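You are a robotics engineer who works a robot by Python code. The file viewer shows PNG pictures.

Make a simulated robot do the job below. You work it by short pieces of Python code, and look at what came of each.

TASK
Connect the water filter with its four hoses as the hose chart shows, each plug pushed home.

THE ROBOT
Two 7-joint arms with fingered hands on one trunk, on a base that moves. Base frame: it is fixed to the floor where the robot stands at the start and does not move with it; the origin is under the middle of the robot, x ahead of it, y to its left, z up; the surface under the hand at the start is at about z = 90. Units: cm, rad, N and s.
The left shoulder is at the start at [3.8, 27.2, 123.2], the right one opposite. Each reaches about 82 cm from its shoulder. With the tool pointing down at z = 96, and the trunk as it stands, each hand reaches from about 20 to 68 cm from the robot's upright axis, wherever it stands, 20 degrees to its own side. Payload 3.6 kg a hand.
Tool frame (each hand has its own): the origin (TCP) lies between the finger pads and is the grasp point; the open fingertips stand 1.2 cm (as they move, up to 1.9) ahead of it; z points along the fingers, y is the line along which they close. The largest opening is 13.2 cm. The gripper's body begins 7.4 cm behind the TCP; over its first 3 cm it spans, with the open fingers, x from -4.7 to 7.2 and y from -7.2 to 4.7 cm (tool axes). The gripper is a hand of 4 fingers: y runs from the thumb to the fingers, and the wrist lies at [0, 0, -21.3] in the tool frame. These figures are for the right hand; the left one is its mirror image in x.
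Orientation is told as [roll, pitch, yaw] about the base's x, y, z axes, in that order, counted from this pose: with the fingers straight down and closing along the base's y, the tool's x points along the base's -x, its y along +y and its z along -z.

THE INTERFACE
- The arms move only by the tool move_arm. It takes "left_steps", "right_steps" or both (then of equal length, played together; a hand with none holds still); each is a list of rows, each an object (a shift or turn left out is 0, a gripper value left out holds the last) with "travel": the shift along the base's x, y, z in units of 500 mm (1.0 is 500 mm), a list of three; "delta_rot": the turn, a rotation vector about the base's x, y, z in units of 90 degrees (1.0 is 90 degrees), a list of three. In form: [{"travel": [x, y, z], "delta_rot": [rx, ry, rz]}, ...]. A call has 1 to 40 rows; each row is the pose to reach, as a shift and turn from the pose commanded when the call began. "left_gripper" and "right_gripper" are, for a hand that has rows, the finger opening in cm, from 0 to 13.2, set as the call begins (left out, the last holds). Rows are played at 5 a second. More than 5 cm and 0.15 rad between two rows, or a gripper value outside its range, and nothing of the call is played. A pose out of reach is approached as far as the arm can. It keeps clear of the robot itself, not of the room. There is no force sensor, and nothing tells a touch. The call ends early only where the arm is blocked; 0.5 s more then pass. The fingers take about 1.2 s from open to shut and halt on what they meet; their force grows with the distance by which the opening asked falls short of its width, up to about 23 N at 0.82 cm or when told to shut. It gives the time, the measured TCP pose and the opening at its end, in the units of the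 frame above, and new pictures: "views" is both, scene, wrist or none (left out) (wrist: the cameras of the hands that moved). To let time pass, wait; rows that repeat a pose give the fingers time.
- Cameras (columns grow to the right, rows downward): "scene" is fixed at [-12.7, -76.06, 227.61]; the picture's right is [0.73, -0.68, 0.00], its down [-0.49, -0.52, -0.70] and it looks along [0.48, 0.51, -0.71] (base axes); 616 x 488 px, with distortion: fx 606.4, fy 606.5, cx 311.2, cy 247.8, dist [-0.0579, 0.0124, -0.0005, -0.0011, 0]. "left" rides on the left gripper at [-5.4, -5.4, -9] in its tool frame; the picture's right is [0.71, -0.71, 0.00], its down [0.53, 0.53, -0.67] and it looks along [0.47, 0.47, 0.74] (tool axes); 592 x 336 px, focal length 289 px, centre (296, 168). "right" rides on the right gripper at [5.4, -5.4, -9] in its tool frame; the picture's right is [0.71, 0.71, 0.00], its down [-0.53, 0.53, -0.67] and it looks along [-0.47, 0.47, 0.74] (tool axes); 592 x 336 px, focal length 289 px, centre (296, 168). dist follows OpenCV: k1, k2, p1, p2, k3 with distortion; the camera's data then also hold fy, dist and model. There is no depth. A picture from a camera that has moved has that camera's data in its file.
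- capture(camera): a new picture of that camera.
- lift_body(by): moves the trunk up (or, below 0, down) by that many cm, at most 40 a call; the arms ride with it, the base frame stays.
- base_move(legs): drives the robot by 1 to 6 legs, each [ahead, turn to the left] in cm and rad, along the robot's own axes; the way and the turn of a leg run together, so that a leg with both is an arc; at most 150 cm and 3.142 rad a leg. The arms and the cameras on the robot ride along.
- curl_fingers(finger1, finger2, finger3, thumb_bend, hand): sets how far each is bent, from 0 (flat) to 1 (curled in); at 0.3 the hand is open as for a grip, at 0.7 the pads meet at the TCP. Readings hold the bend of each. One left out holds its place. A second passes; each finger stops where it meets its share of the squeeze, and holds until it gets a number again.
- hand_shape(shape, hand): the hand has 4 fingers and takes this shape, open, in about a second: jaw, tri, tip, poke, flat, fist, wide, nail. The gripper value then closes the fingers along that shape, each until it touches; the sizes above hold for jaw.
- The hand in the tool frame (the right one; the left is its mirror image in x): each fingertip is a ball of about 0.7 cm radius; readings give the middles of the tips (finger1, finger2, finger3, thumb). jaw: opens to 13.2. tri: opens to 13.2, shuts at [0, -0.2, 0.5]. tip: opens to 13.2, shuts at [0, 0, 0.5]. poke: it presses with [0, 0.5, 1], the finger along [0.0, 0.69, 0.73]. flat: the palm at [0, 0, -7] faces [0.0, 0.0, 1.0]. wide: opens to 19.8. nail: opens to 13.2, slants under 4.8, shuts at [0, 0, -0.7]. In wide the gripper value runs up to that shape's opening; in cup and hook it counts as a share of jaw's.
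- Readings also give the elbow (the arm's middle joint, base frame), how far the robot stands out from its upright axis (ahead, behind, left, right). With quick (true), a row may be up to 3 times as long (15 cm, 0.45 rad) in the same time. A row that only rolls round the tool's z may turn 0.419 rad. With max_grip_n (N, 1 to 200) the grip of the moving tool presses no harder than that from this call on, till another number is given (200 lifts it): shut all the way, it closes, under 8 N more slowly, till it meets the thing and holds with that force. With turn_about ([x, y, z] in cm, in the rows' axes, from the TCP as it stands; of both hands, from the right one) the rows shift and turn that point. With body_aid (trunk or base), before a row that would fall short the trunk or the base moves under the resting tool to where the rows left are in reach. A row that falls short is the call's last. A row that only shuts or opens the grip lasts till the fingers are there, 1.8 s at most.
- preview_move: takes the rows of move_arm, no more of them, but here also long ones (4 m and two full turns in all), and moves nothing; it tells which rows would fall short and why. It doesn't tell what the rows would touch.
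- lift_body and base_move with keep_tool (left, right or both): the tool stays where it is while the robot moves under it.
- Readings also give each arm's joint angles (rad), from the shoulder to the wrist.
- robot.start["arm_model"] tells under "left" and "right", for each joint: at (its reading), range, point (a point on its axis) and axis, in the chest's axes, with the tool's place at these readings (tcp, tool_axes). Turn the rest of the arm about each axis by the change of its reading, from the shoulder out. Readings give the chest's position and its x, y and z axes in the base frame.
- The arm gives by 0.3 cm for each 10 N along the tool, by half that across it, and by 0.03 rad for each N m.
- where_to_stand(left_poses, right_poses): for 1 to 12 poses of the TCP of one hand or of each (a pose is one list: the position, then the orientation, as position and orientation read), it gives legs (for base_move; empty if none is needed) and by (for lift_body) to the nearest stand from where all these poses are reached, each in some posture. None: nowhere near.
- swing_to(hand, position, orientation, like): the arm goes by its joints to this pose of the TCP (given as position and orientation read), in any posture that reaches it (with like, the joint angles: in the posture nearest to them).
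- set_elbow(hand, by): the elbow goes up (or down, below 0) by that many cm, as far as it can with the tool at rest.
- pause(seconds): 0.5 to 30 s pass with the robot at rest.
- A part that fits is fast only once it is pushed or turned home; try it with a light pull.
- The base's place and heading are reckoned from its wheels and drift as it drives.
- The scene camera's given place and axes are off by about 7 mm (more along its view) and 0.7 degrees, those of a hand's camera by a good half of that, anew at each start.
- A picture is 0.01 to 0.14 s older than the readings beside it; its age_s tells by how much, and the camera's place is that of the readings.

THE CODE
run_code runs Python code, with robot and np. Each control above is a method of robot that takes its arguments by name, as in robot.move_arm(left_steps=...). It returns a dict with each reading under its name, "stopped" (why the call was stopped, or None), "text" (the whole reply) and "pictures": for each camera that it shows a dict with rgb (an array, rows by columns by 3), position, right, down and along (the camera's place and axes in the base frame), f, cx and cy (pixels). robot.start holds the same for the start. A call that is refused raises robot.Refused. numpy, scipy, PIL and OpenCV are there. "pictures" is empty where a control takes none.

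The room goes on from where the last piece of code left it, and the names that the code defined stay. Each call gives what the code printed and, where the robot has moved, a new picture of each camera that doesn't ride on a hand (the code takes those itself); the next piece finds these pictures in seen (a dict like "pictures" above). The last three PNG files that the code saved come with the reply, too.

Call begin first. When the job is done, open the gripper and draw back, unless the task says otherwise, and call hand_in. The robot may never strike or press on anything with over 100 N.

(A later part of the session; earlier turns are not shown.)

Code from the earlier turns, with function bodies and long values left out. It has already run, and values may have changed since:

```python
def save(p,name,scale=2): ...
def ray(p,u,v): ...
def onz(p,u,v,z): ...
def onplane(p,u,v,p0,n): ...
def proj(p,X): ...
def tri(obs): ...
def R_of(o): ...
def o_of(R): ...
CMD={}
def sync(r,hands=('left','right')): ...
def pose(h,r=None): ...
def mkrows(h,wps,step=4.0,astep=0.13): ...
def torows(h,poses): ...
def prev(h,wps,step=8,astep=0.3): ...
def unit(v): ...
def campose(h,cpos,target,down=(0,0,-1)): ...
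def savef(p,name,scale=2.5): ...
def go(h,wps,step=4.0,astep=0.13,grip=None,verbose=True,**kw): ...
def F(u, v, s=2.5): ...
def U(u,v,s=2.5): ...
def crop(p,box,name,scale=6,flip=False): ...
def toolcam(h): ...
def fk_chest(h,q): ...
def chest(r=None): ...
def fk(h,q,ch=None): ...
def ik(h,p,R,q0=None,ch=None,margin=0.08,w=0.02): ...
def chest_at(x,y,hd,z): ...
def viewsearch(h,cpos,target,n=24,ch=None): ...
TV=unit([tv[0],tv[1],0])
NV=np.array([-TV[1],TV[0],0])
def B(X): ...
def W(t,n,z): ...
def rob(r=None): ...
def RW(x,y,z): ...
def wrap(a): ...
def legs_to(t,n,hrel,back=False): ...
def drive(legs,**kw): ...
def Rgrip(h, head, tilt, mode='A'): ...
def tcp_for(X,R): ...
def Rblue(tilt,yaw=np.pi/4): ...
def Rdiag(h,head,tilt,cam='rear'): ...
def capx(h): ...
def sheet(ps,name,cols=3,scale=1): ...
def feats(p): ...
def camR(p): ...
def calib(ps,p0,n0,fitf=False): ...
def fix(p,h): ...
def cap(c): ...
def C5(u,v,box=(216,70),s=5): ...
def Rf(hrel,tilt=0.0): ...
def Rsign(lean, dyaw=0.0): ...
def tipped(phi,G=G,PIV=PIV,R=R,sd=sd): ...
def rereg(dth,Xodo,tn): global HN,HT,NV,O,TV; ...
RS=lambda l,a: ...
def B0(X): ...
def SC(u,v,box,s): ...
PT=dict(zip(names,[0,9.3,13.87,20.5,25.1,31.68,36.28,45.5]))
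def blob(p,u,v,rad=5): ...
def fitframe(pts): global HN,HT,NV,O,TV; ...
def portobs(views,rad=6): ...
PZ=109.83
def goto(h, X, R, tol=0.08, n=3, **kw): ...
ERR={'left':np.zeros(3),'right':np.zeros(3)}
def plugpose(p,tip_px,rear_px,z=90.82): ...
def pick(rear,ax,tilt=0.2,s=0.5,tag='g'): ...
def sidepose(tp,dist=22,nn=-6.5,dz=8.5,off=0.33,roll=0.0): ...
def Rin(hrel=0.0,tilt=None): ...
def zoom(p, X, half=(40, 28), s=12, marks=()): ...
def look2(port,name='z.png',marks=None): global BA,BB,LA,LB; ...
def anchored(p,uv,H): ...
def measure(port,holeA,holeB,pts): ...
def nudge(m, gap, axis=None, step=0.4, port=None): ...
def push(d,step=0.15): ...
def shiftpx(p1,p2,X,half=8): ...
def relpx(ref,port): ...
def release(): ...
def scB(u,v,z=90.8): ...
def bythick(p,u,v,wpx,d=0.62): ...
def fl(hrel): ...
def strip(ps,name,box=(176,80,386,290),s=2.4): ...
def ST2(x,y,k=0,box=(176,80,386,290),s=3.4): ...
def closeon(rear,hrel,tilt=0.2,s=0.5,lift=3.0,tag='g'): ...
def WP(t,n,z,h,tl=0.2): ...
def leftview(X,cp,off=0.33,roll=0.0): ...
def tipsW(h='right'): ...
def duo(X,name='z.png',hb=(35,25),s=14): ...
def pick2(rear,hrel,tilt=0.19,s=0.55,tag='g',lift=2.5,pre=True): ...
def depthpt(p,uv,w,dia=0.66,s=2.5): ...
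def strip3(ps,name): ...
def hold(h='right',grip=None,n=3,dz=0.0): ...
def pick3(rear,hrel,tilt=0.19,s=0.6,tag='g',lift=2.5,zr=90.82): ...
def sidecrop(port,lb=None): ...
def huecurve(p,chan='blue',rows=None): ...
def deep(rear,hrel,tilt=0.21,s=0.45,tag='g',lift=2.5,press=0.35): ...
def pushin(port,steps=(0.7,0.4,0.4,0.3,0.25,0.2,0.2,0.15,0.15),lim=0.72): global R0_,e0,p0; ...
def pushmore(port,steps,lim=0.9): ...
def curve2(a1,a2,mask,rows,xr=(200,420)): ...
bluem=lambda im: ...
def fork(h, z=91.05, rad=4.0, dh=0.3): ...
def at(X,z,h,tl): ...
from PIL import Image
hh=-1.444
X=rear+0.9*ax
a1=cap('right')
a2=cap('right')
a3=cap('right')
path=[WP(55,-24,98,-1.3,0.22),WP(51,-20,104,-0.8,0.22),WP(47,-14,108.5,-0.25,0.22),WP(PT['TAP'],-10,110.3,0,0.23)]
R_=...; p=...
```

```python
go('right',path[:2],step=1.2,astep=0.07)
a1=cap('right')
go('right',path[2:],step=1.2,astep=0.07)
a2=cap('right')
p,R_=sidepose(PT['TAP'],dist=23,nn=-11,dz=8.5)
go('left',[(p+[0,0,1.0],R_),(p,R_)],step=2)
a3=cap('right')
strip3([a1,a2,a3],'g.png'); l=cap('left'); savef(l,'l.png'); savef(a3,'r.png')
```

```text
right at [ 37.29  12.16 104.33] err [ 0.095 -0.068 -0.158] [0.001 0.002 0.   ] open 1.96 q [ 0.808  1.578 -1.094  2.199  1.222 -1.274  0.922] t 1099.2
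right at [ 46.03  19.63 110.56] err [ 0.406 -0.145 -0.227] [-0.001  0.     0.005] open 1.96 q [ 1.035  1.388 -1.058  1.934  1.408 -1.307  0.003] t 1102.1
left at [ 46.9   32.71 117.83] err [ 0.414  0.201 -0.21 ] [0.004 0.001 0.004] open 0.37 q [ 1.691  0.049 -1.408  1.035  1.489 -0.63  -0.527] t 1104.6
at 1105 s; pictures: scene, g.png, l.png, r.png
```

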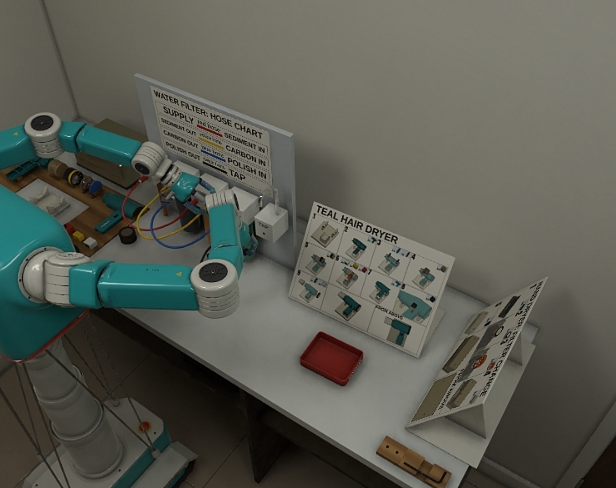

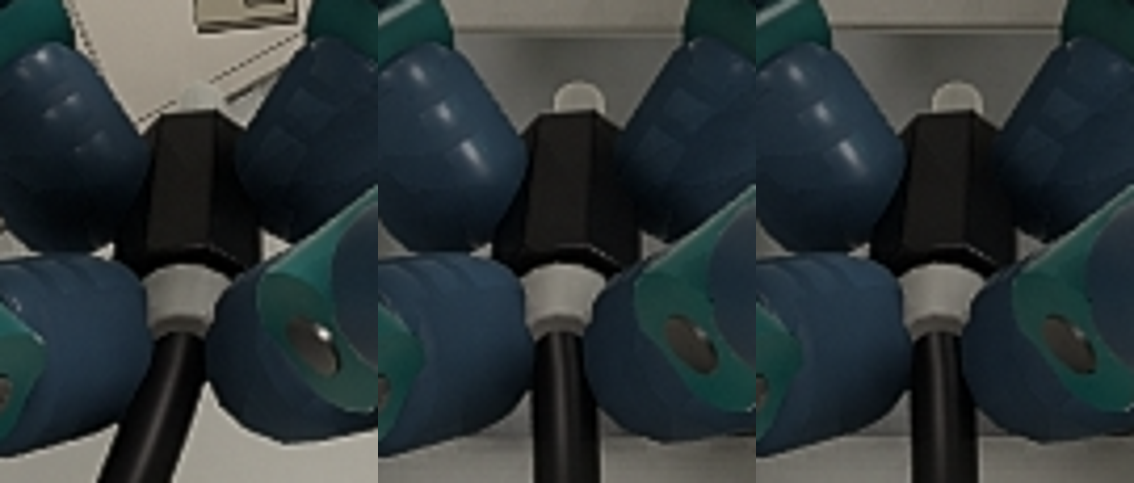

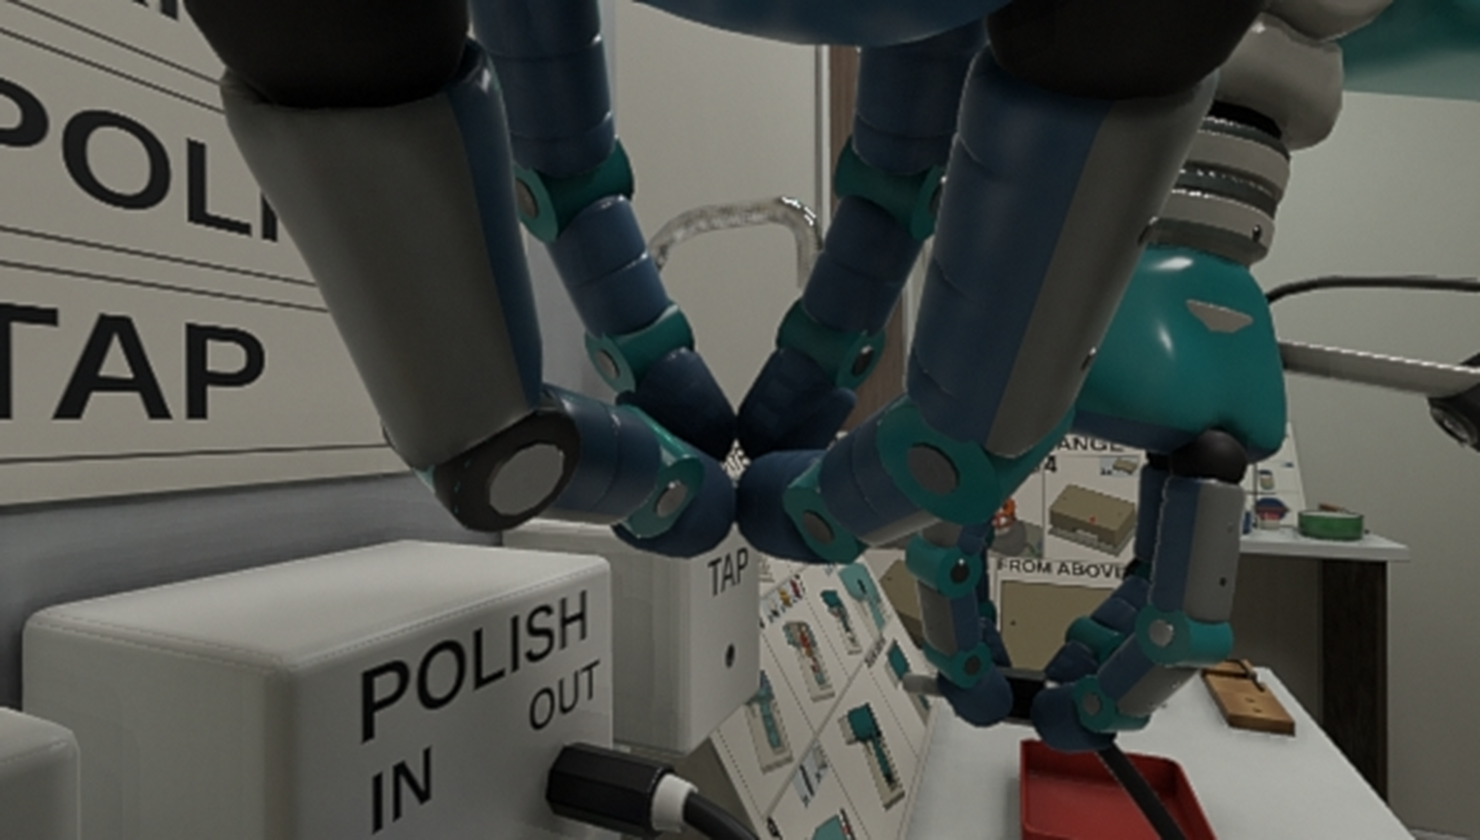

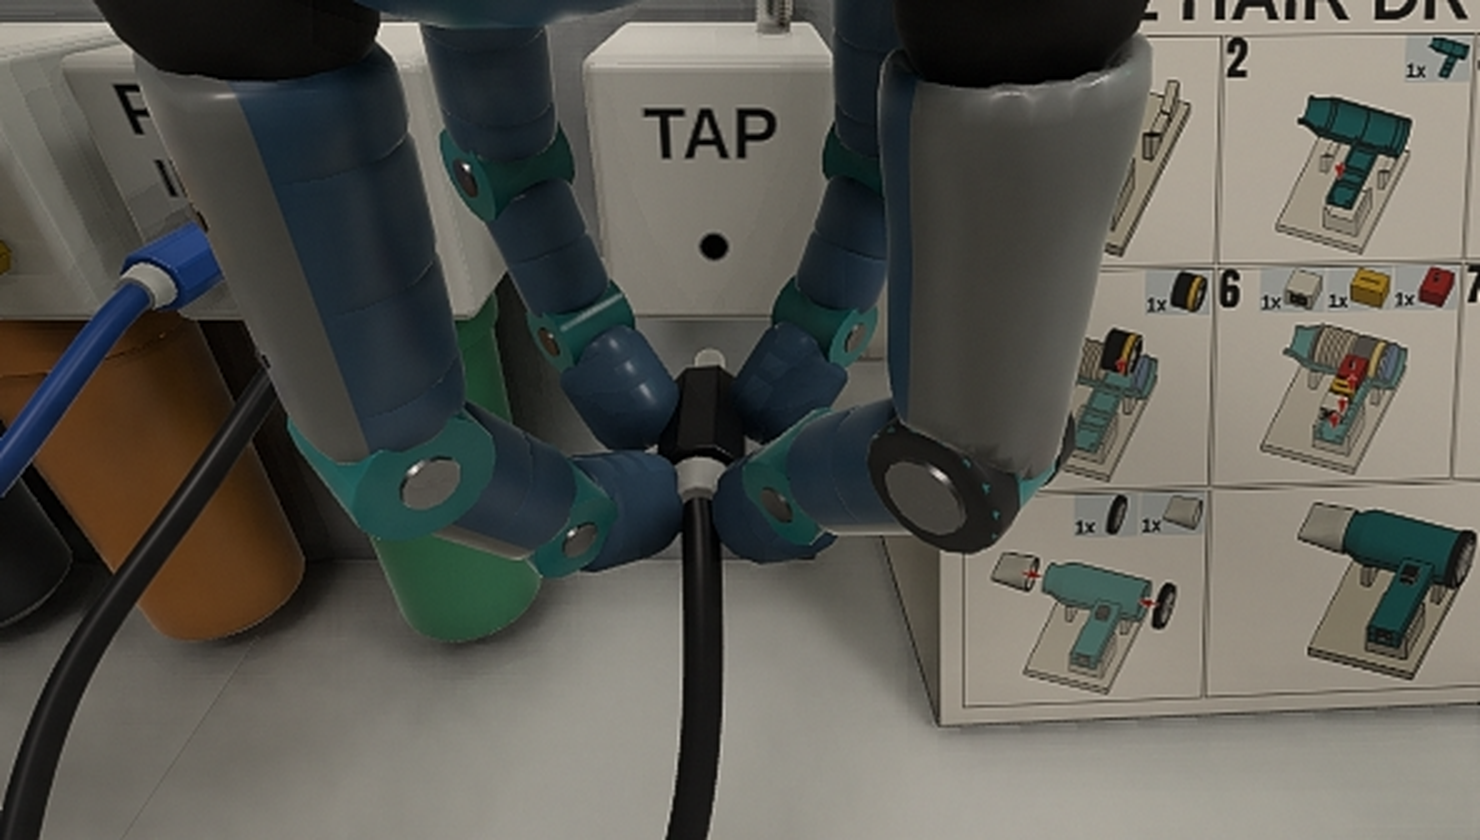

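```python
def ray(p,u,v):
    d=np.array(p['along'])+np.array(p['right'])*(u-p['cx'])/p['f']+np.array(p['down'])*(v-p['cy'])/p['f']
    return np.array(p['position']),d/np.linalg.norm(d)
def ont(p,u,v,t):
    o=onz(p,u,v,p['position'][2]+1.0); o=B(o); c=B(p['position'])
    d=o-c
    return c+d*(t-c[0])/d[0]
for t in (47,47.5,48):
    print(t,[ont(l,*F(*uv),t).round(1) for uv in [(655,250),(700,215),(785,200),(818,230),(815,280)]])
print('faucet base',B(onz(a3,*F(775,30),114.5)))
s=cap('scene')
Image.fromarray(s['rgb']).crop((235,170,305,260)).resize((980,1260),Image.BICUBIC).save('s.png')
for uv in [(1078,400),(1075,350),(1130,260),(1170,240)]:
    print(uv,ont(l,*F(*uv),45.56).round(1))
print(B(pose('right')[0]))
```

```text
47 [array([ 47. ,   3.8, 124.9]), array([ 47. ,   1.8, 126.1]), array([ 47. ,  -1.6, 126.2]), array([ 47. ,  -2.9, 125. ]), array([ 47. ,  -2.7, 123.2])]
47.5 [array([ 47.5,   4.1, 125. ]), array([ 47.5,   2.1, 126.2]), array([ 47.5,  -1.4, 126.4]), array([ 47.5,  -2.7, 125.1]), array([ 47.5,  -2.6, 123.3])]
48 [array([ 48. ,   4.4, 125.2]), array([ 48. ,   2.3, 126.4]), array([ 48. ,  -1.2, 126.5]), array([ 48. ,  -2.5, 125.3]), array([ 48. ,  -2.4, 123.4])]
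faucet base [ 47.446   6.686 114.5  ]
(1078, 400) [ 45.6 -11.2 118.8]
(1075, 350) [ 45.6 -11.1 120.3]
(1130, 260) [ 45.6 -12.5 122.8]
(1170, 240) [ 45.6 -13.5 123.3]
[ 45.801  -9.766 110.52 ]
at 1105 s; pictures: s.png
```

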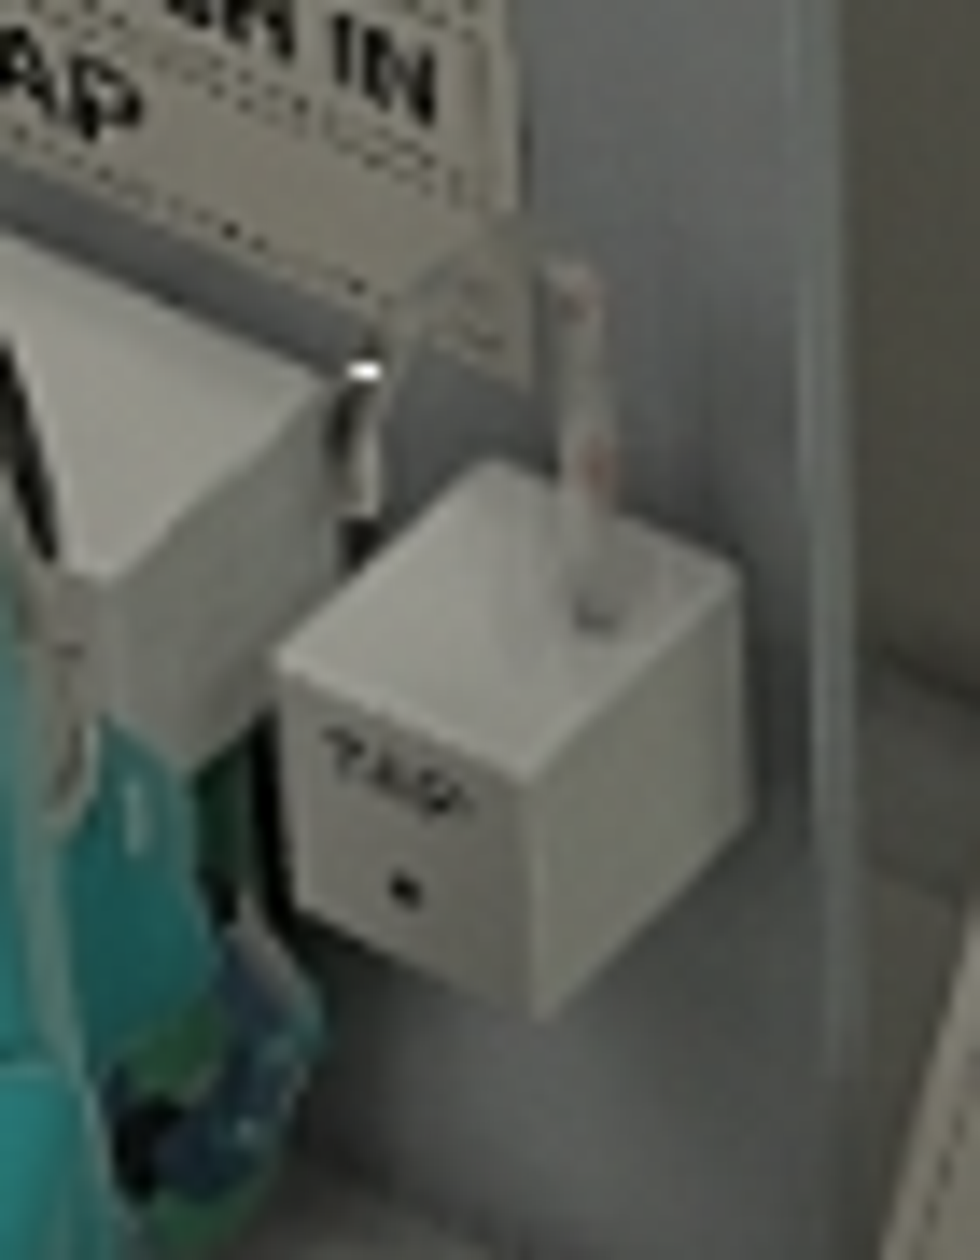

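```python
for z in (121,122,123,124,125,126): print(z,scB(260.4,208.9,z).round(1),scB(261.1,196.4,z).round(1))
print('base',scB(235+597/14,170+615/14,114.5).round(1), 'box corners',scB(235+275/14,170+660/14,114.5).round(1),scB(235+530/14,170+780/14,114.5).round(1))
from scipy.spatial.transform import Rotation as Rot
def Rroll(roll,hrel=0.0,tilt=0.23):
    # roll about n axis; positive: wrist goes to -t
    nv=np.array(W(0,1,0))-np.array(W(0,0,0))
    return Rot.from_rotvec(-roll*nv).as_matrix()@Rin(hrel,tilt)
R_=Rroll(0.35)
X=W(PT['TAP'],-2.2,PZ+0.15)
for d in (8,12,15,21): print(d,B(X-R_[:,2]*d).round(1))
r=prev('right',[(tcp_for(W(PT['TAP'],-10,110.2),R_),R_),(tcp_for(X,R_),R_)])
```

```text
121 [ 46.7  -2.3 121. ] [ 43.8   1.9 121. ]
122 [ 47.4  -3.1 122. ] [ 44.5   1.  122. ]
123 [ 48.1  -4.  123. ] [ 45.3   0.1 123. ]
124 [ 48.9  -4.9 124. ] [ 46.   -0.8 124. ]
125 [ 49.6  -5.7 125. ] [ 46.8  -1.7 125. ]
126 [ 50.3  -6.6 126. ] [ 47.5  -2.6 126. ]
base [ 47.2   4.3 114.5] box corners [ 42.7  -0.3 114.5] [ 48.9  -0.3 114.5]
8 [ 42.9  -4.  117.3]
12 [ 41.6  -4.9 121. ]
15 [ 40.5  -5.6 123.7]
21 [ 38.5  -7.  129.2]
every row is in reach
right fingertips at the last pose, as now bent (base frame): [[52.6, 22.1, 109.6], [54.3, 22.8, 109.7], [55.0, 20.8, 110.5], [52.9, 20.4, 110.1]]
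at 1105 s; pictures: scene
```

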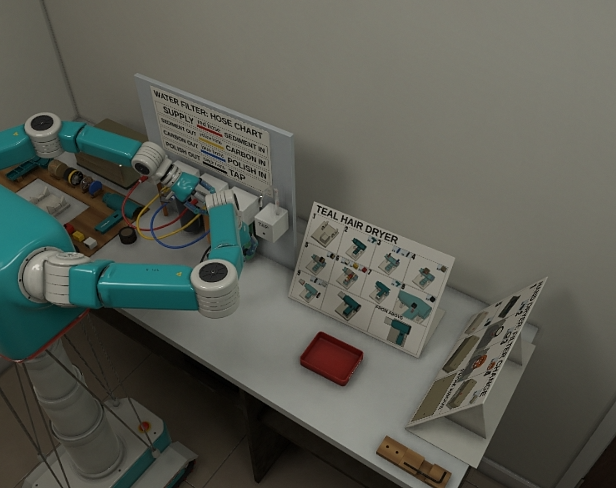

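```python
R_=Rroll(0.35)
go('right',[(tcp_for(W(PT['TAP'],-10,110.2),R_),R_)],step=1,astep=0.05)
go('right',[(tcp_for(W(PT['TAP'],-6.2,110.2),R_),R_)],step=1,astep=0.05)
goto('right',W(PT['TAP'],-5.0,PZ+0.2),R_)
look2('TAP'); l=cap('left'); savef(l,'l.png')
```

```text
right at [ 46.01  19.71 110.52] err [ 0.425 -0.227 -0.137] [-0.001  0.002  0.003] open 1.96 q [ 1.152  1.234 -1.182  1.988  1.141 -1.616  0.168] t 1106.2
right at [ 49.66  20.84 110.48] err [ 0.38   0.013 -0.177] [-0.001  0.002  0.003] open 1.96 q [ 1.183  1.152 -1.185  1.817  1.133 -1.602  0.079] t 1107.6
right tips at [ 45.612  -5.02  109.982] err [-0.006 -0.058 -0.047] ang [-0.001  0.002  0.003] open 1.96 q [ 1.19  1.13 -1.19  1.78  1.13 -1.6   0.06] t 1109.0
at 1110 s; pictures: scene, z.png, l.png
```

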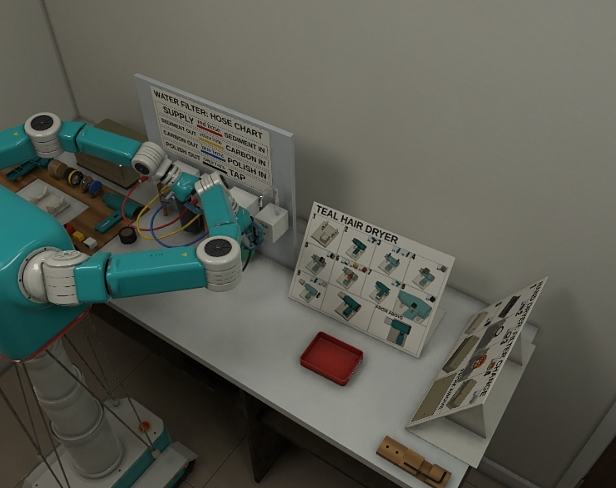

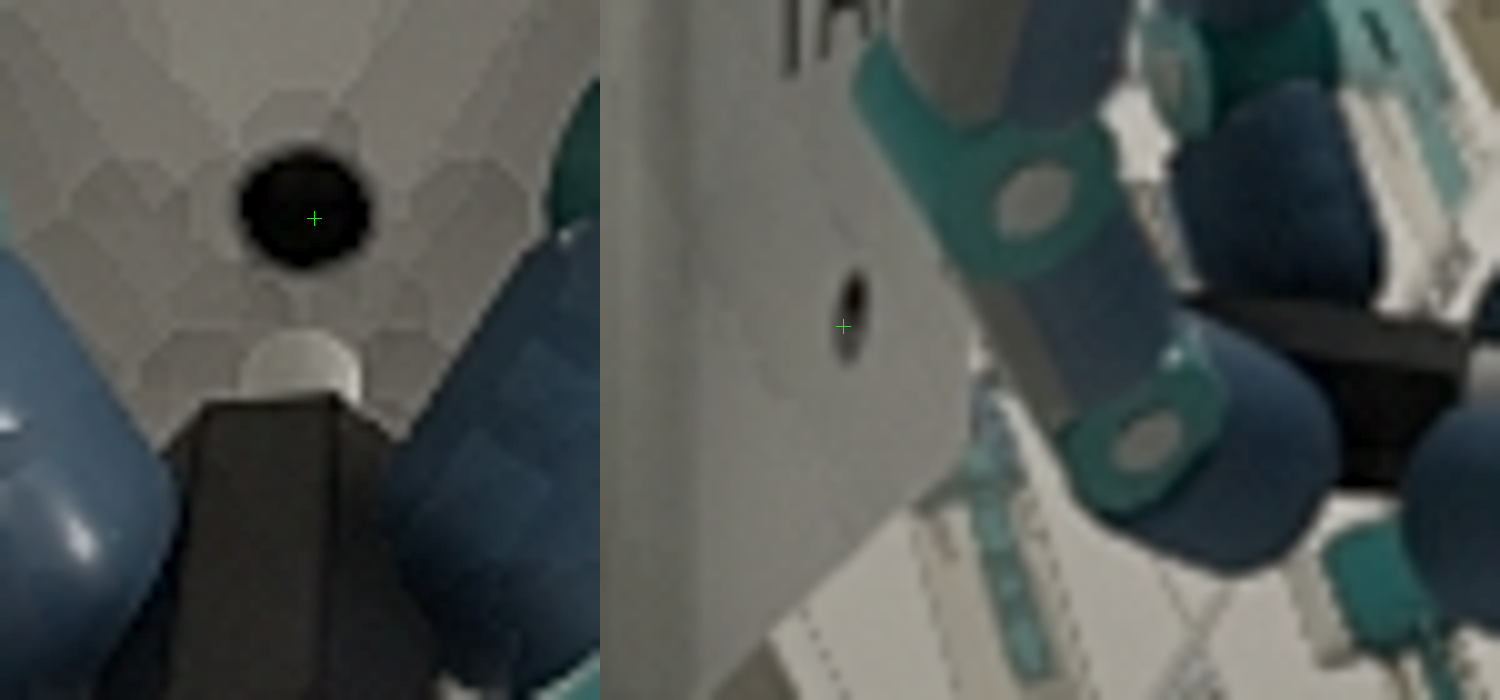

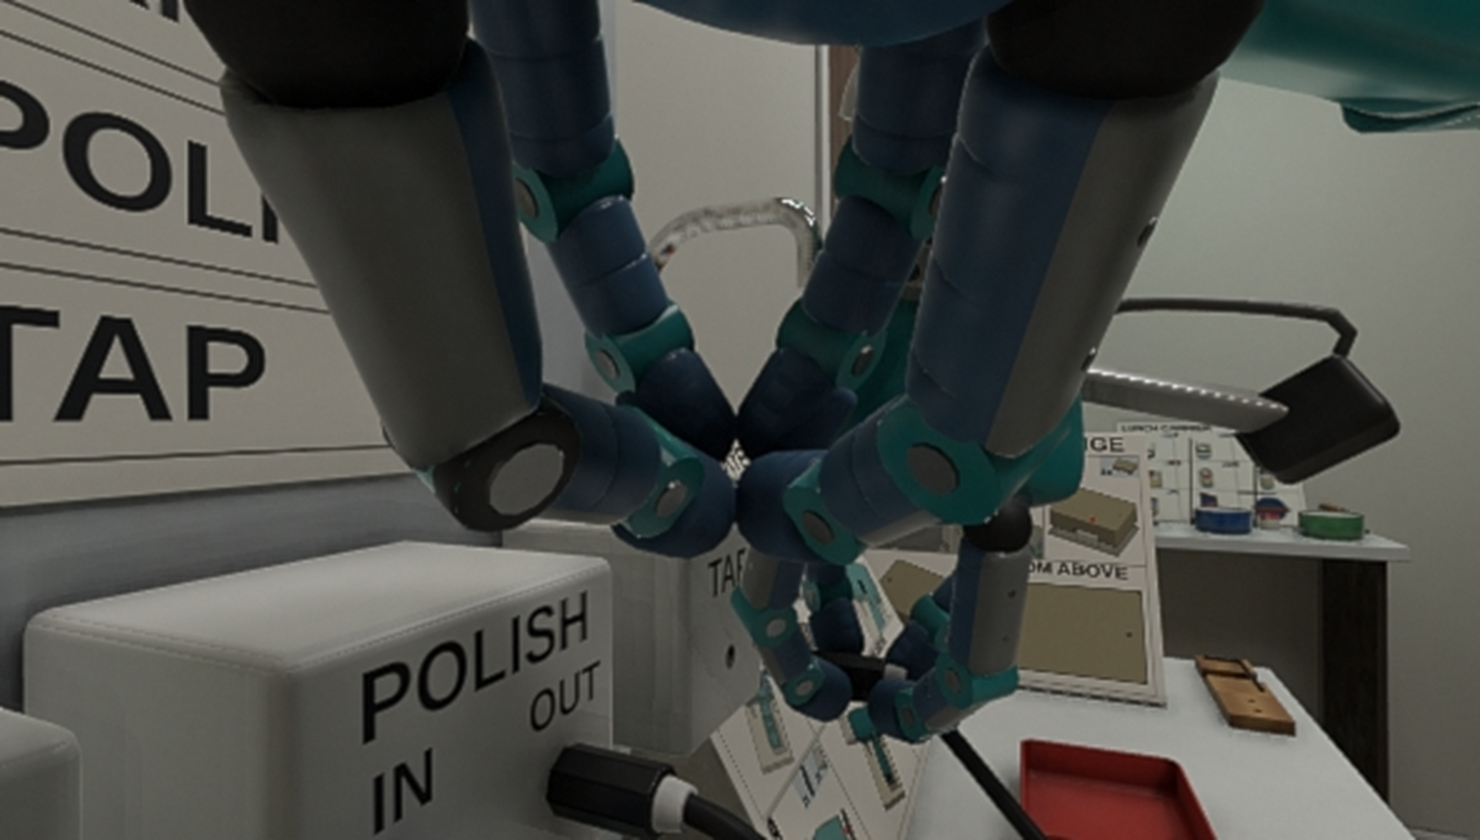

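```python
R0=Rroll(0.0)
go('right',[(tcp_for(W(PT['TAP'],-5.4,PZ+0.3),R0),R0)],step=1,astep=0.05)
goto('right',W(PT['TAP'],-5.2,PZ+0.25),R0)
look2('TAP')
```

```text
!! None err [ 0.264 -0.182 -0.207] [ 0.115 -0.202 -0.543]
clock: 1111.4
right_position: [50.36, 20.67, 110.41]
right_orientation: [0.165, -0.161, -0.559]
right_opening: 1.95
right_shape: jaw
right_bend: [0.68, 0.65, 0.64, 0.65]
right_fingertips: [[1.12, -0.11, 0.27], [0.05, 1.53, 0.48], [-1.67, -0.05, 0.52], [0.05, -1.31, 0.31]]
right_joint angles: [1.059, 1.26, -1.03, 1.735, 1.389, -1.351, -0.087]
right_elbow: [25.51, -1.9, 132.46]
right joints allow a turn about the tool's z of: [3.142, -2.793]
trunk travel left (down, up): [-60.2, 7.4]
robot x, y, heading: [-7.55, 45.6, 0.223]
stands out: [54.6, 26.0, 35.5, 60.1]
chest position: [-7.59, 45.62, 132.47]
chest axes: [[0.9739, 0.2269, -0.0023], [-0.2269, 0.9739, 0.0001], [0.0023, 0.0004, 1.0]]
Traceback (most recent call last):
  File "code235", line 2, in <module>
    go('right',[(tcp_for(W(PT['TAP'],-5.4,PZ+0.3),R0),R0)],step=1,astep=0.05)
    ~~^^^^^^^^^^^^^^^^^^^^^^^^^^^^^^^^^^^^^^^^^^^^^^^^^^^^^^^^^^^^^^^^^^^^^^^
  File "code7", line 14, in go
    sync(r,[h]); raise RuntimeError('move fell short')
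                 ^^^^^^^^^^^^^^^^^^^^^^^^^^^^^^^^^^^^^
RuntimeError: move fell short
at 1111 s; pictures: scene
```

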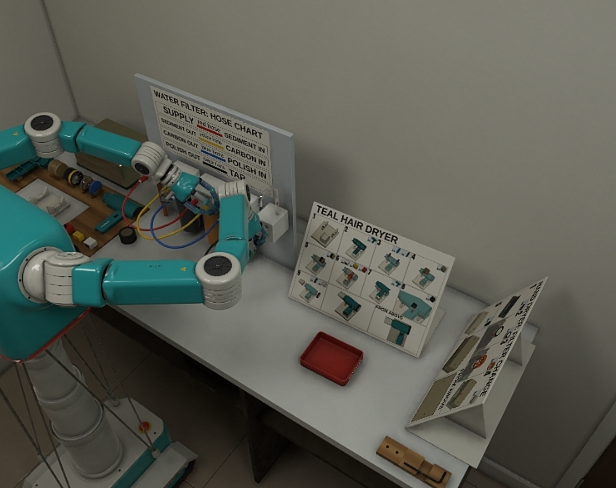

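```python
R0=np.diag([-1.0,1.0,-1.0])
import types
fs={k:v for k,v in globals().items() if isinstance(v,types.FunctionType)}
def names(c):
    out=set(c.co_names)
    for k in c.co_consts:
        if isinstance(k,types.CodeType): out|=names(k)
    return out
for nm in ['R0','ray','ont','Rot','hh','X','path','R_','s','l','p','r','a','a1','a2','a3','rear','ax','d','nn','dz','t','z','f','im','h','R','uv','nm','fs','names','Image']:
    u=[k for k,v in fs.items() if nm in names(v.__code__)]
    if u: print(nm,u)
import dis
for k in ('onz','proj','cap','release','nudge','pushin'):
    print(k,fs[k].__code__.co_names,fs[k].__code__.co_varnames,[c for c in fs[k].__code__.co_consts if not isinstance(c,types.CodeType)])
print(l.keys(), s.keys())
```

```text
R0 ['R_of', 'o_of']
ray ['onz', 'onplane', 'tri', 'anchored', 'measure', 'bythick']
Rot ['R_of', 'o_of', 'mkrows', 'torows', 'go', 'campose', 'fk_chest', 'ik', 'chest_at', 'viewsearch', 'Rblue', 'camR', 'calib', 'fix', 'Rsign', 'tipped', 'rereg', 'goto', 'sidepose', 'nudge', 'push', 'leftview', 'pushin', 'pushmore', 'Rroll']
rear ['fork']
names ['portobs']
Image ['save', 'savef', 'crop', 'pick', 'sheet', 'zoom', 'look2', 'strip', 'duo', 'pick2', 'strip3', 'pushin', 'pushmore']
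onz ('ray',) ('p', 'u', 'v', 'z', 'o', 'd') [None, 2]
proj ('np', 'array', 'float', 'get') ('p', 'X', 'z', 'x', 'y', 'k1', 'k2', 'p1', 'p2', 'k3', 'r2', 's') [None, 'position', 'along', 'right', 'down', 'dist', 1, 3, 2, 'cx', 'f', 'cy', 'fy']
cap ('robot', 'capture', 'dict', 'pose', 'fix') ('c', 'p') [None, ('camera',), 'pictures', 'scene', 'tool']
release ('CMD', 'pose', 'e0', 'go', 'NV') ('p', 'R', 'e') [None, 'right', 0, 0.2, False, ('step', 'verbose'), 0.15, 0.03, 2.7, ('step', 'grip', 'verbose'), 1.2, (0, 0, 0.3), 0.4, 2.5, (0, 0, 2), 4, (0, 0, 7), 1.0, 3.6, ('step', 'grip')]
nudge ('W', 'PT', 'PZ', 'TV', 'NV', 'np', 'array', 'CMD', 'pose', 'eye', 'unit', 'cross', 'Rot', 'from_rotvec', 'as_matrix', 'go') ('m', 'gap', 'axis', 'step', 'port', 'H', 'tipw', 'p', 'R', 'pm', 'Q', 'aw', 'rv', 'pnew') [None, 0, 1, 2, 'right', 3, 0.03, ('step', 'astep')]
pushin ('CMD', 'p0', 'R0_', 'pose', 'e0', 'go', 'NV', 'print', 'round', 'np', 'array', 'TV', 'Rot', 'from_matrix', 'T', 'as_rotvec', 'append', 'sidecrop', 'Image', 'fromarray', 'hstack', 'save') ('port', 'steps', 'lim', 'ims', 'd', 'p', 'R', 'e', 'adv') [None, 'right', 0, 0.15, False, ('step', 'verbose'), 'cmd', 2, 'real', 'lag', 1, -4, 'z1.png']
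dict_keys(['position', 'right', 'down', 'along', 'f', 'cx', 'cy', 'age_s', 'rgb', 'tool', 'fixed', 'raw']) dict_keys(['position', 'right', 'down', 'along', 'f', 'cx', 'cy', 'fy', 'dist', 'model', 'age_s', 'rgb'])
at 1111 s; pictures: none, as the robot has not moved
```

```python
import cv2
def ray(p,u,v):
    x=(u-p['cx'])/p['f']; y=(v-p['cy'])/p.get('fy',p['f'])
    if p.get('dist') is not None:
        K=np.array([[p['f'],0,p['cx']],[0,p.get('fy',p['f']),p['cy']],[0,0,1.]])
        x,y=cv2.undistortPoints(np.array([[[u,v]]],float),K,np.array(p['dist'],float))[0,0]
    d=np.array(p['along'])+np.array(p['right'])*x+np.array(p['down'])*y
    return np.array(p['position'],float),d/np.linalg.norm(d)
names=['SUP','CIN','COUT','SIN','SOUT','PIN','POUT','TAP']
print(proj(s,onz(s,500,400,90)),proj(l,onz(l,100,300,100)))
pm,Rm=pose('right'); Rt=Rroll(0.0)
print(Rot.from_matrix(Rm@Rt.T).as_rotvec(),B(pm))
CMD['right']=(tcp_for(W(PT['TAP'],-5.4,PZ+0.3),Rt),Rt)
print(CMD['right'][0]-pm, ERR)
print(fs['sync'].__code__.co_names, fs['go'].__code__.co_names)
```

```text
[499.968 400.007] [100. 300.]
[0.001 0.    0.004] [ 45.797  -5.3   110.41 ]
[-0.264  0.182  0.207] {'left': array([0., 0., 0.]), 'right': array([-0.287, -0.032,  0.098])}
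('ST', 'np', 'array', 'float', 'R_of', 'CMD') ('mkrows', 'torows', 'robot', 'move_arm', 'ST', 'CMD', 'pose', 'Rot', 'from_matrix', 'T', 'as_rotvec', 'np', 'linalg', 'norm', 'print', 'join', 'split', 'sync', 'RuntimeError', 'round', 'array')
at 1111 s; pictures: none, as the robot has not moved
```

```python
goto('right',W(PT['TAP'],-5.2,PZ+0.25),Rt)
look2('TAP')
```

```text
right tips at [ 45.491  -5.173 110.084] err [0.009 0.071 0.003] ang [-0.    -0.004  0.006] open 1.95 q [ 1.06  1.26 -1.03  1.74  1.39 -1.35 -0.08] t 1112.9
at 1113 s; pictures: scene, z.png
```

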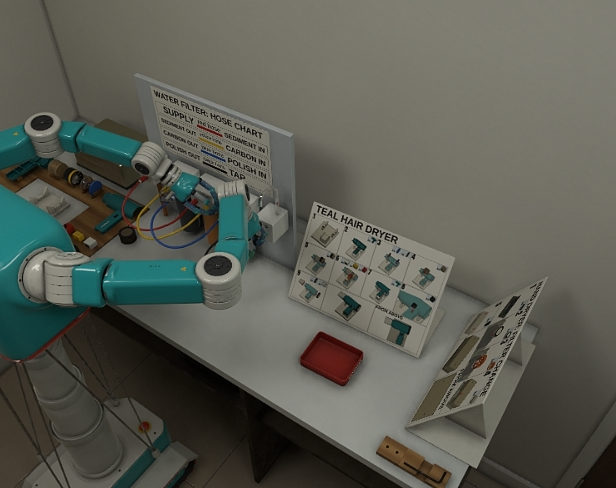

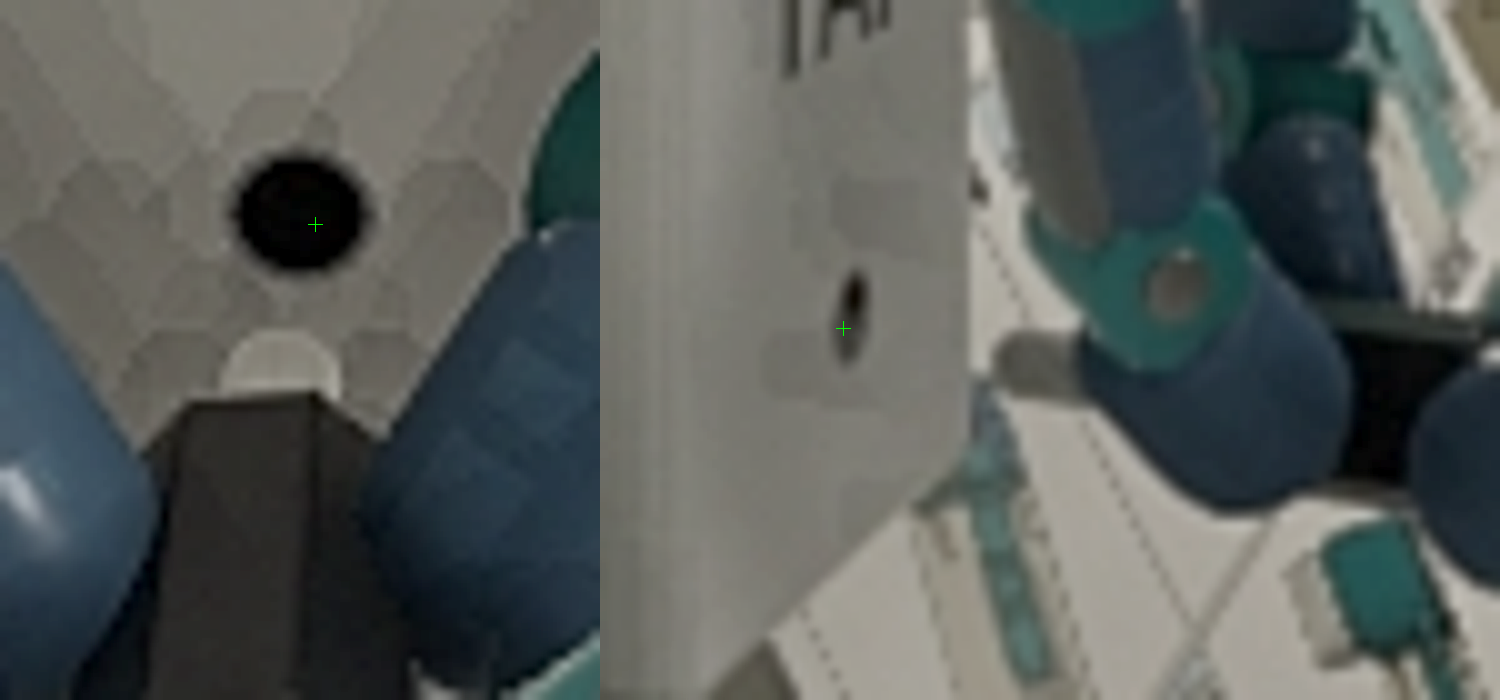

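```python
m=measure('TAP',(301,213),(852,316),dict(tip=((280,378),(1003,362))))
print(m)
ar=cap('right'); al=cap('left')
H=np.array(W(PT['TAP'],0,PZ))
tipw=H+TV*m['tip'][0]+NV*m['tip'][1]+np.array([0,0,m['tip'][2]])
for nm_,c in (('r',ar),('l',al)):
    u0=proj(c,tipw); print(nm_,[ (proj(c,tipw-NV*d)-u0).round(2) for d in (1.6,3,4.7)], (proj(c,tipw-NV*4.7+TV*0.2)-u0).round(2),(proj(c,tipw-NV*4.7+[0,0,0.2])-u0).round(2))
im=Image.fromarray(ar['rgb']).crop((254,130,314,220)).resize((720,1080),Image.BICUBIC)
u0=proj(al,tipw); print(u0)
x0,y0=int(u0[0])-10,int(u0[1])-25
im2=Image.fromarray(al['rgb']).crop((x0,y0,x0+80,y0+60)).resize((960,720),Image.BICUBIC)
o=Image.new('RGB',(1680,1080)); o.paste(im,(0,0)); o.paste(im2,(720,0)); o.save('z.png'); print(x0,y0,proj(ar,tipw))
```

```text
tip t,n,z from hole [-0.07 -1.46 -0.18] | full tri [-0.06 -1.47 -0.2 ] [0.02 0.02]
{'tip': array([-0.066, -1.458, -0.184])}
r [array([  1.17, -16.61]), array([  2.39, -33.96]), array([  4.2 , -59.77])] [ -0.88 -59.78] [  4.35 -55.9 ]
l [array([-17.76,  -2.68]), array([-34.09,  -5.15]), array([-55.01,  -8.3 ])] [-55.49  -7.44] [-55.01  -5.79]
[285.088  67.044]
275 42 [305.952 190.296]
at 1113 s; pictures: z.png
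```

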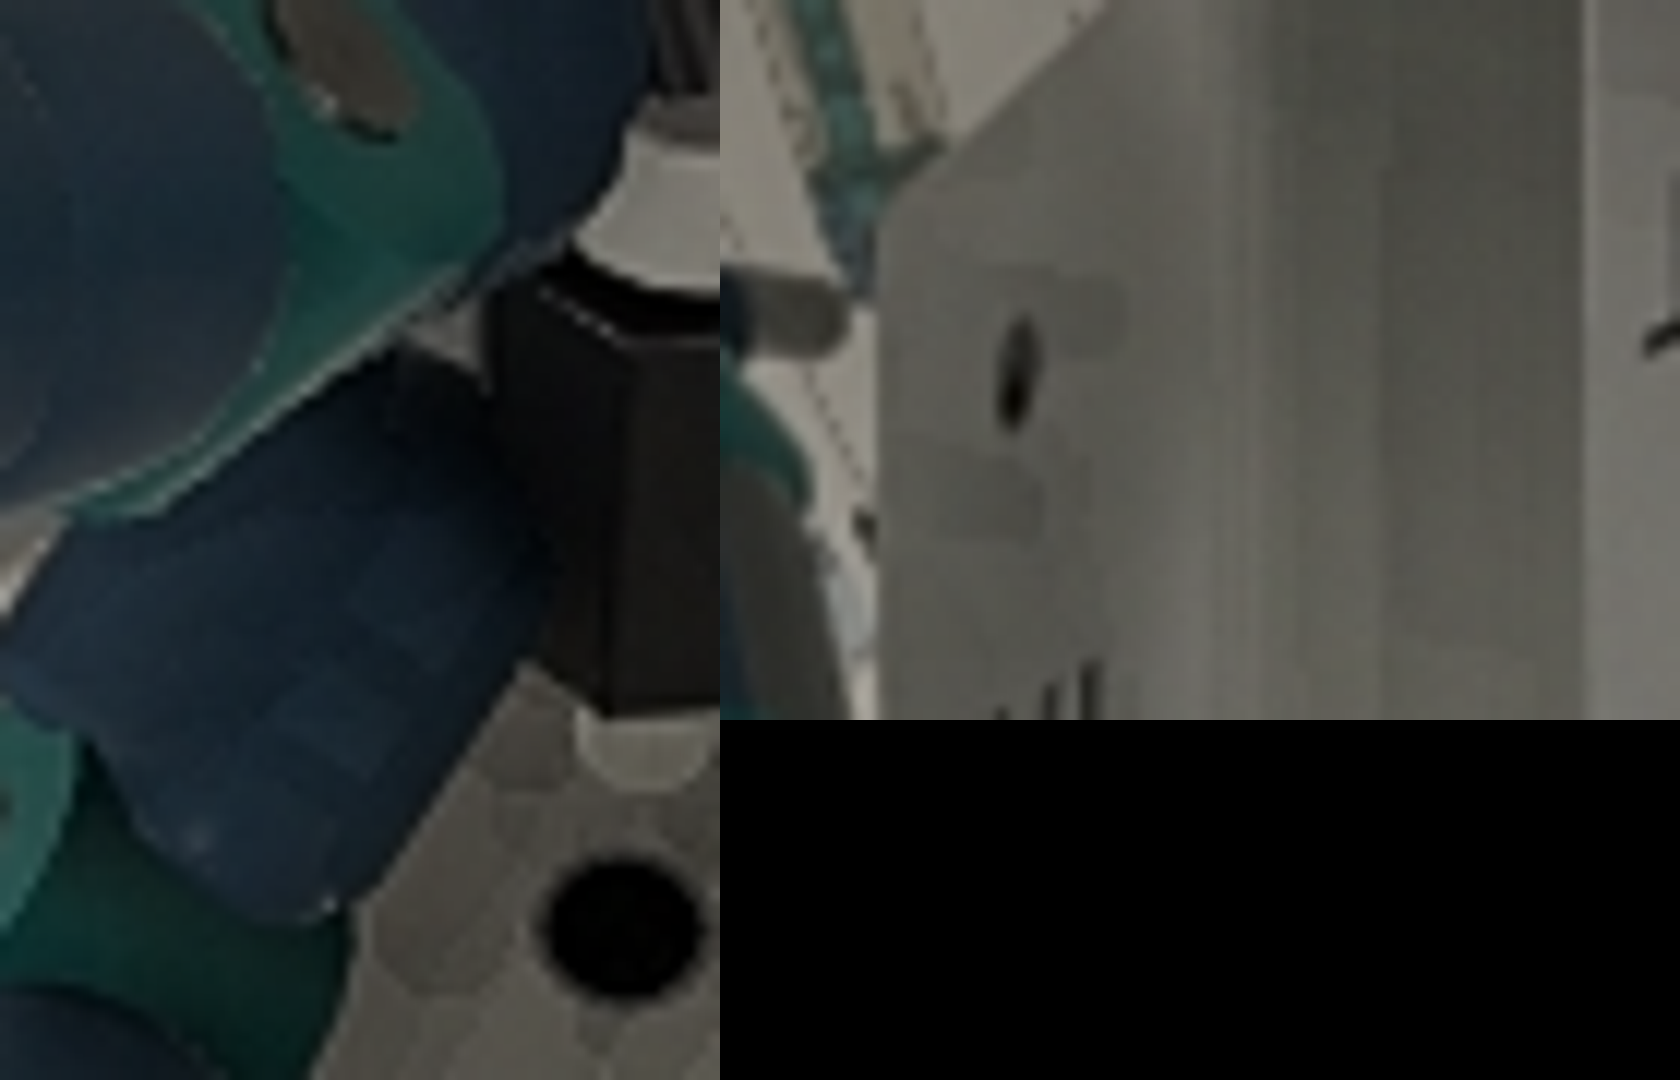

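```python
pm,Rm=pose('right')
tipT=Rm.T@(tipw-pm); print('tip in tool',tipT)
Rn=Rroll(0.42,0.0,0.285)
def tipto(off,R,step=0.4,n=2):
    tgt=H+TV*off[0]+NV*off[1]+np.array([0,0,off[2]])
    for i in range(n):
        pm,Rm=pose('right'); pc,Rc=CMD['right']
        ep=pc-pm
        go('right',[(tgt-R@tipT+ep,R)],step=step,astep=0.04,verbose=False)
        pm,Rm=pose('right'); e=pm+Rm@tipT-H
        print('tip',np.array([e@TV,e@NV,e[2]]).round(2),Rot.from_matrix(Rm@R.T).as_rotvec().round(3))
tipto((0,-1.4,0),Rn,n=1)
tipto((0,-0.3,0),Rn,n=2)
look2('TAP'); l=cap('left'); savef(l,'l.png')
```

```text
tip in tool [-2.511  2.476  1.768]
tip [ 0.07 -1.43 -0.11] [ 0.001 -0.    -0.001]
tip [-0.01 -0.33 -0.  ] [ 0.001 -0.    -0.001]
tip [-0.02 -0.36 -0.03] [ 0.001 -0.    -0.001]
at 1118 s; pictures: scene, z.png, l.png
```

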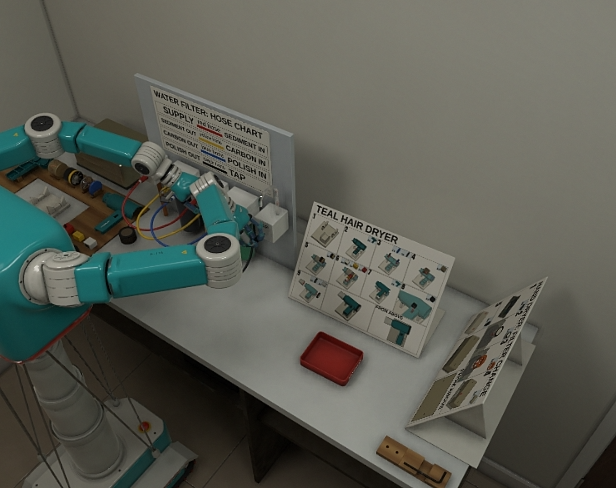

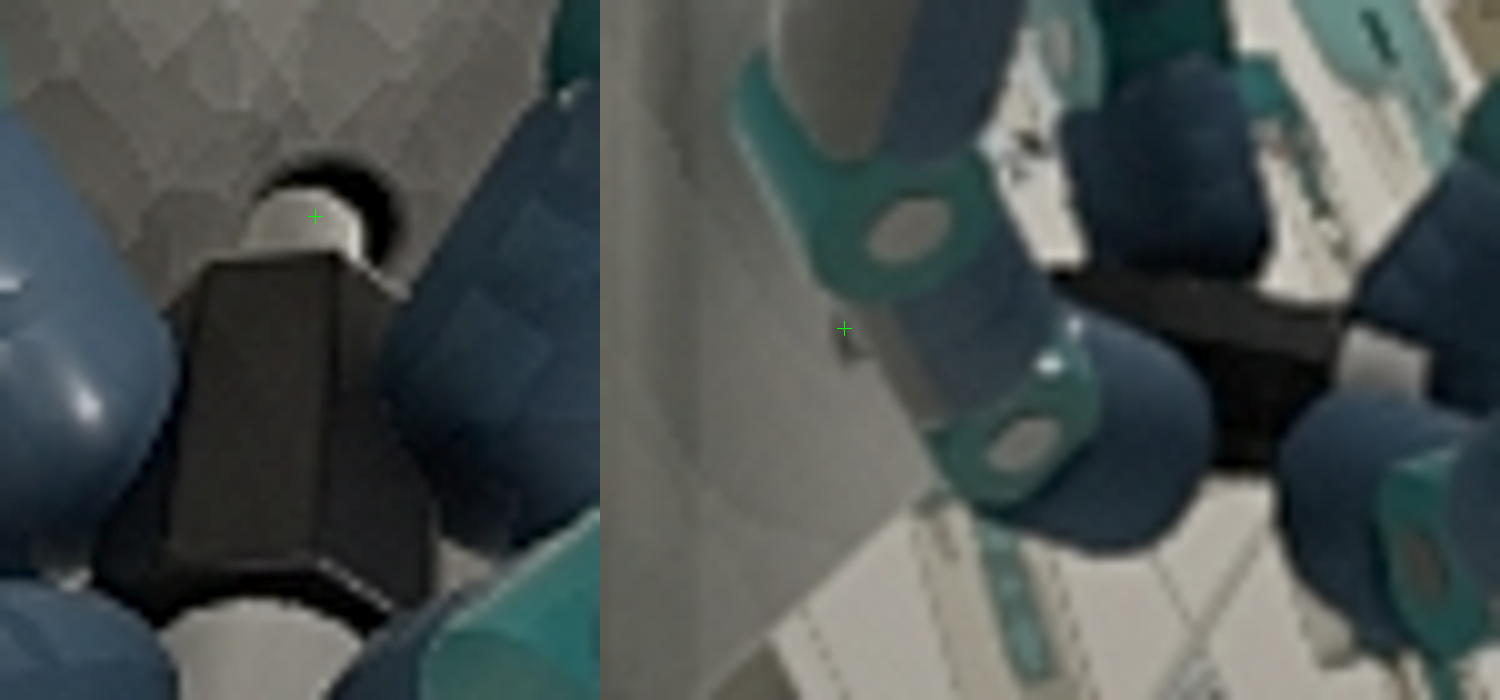

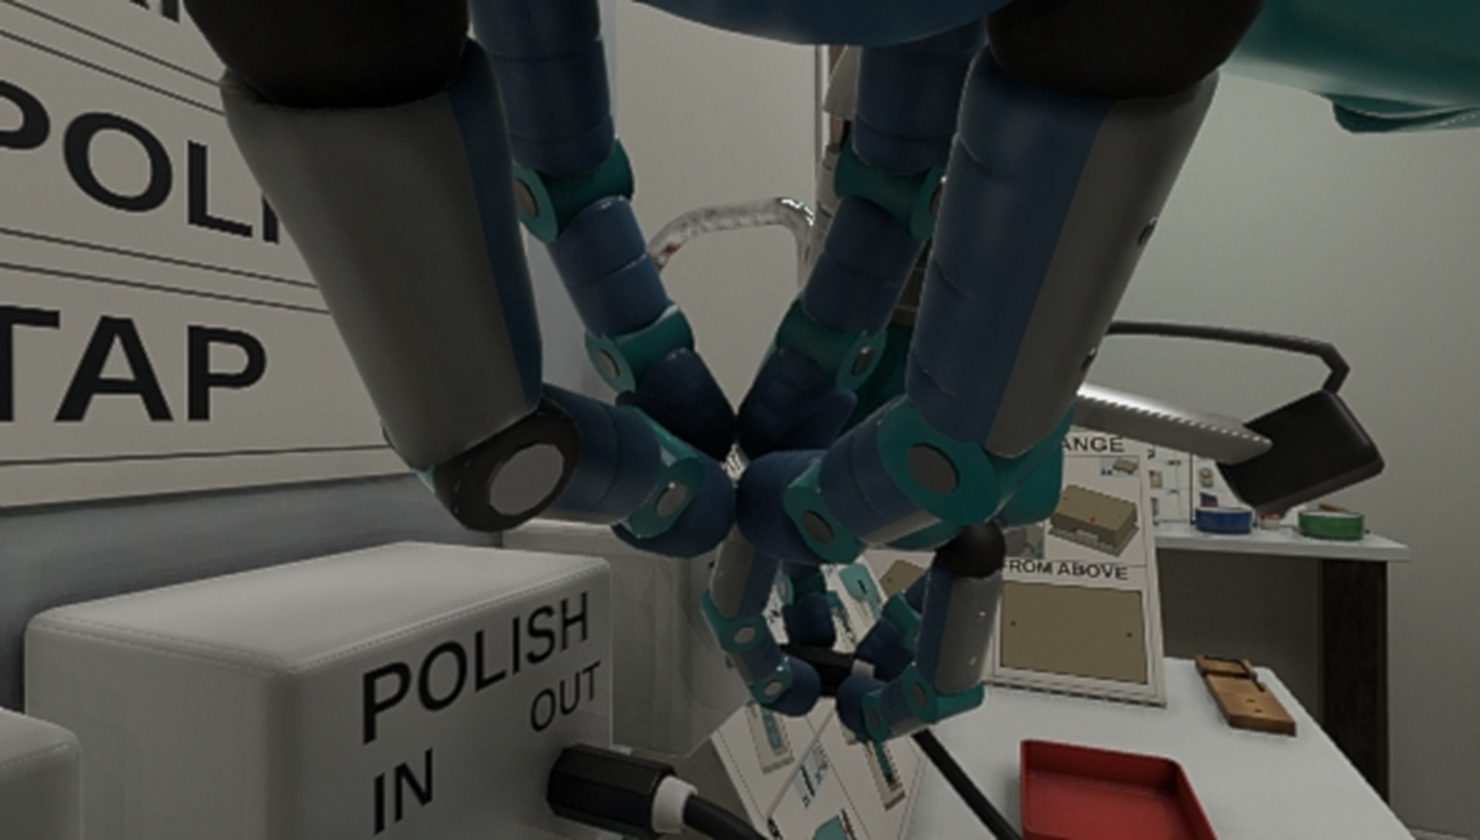

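```python
tipto((0.12,-0.15,-0.04),Rn,n=1)
look2('TAP')
```

```text
tip [ 0.07  0.04 -0.03] [-0.001 -0.001  0.   ]
at 1119 s; pictures: scene, z.png
```

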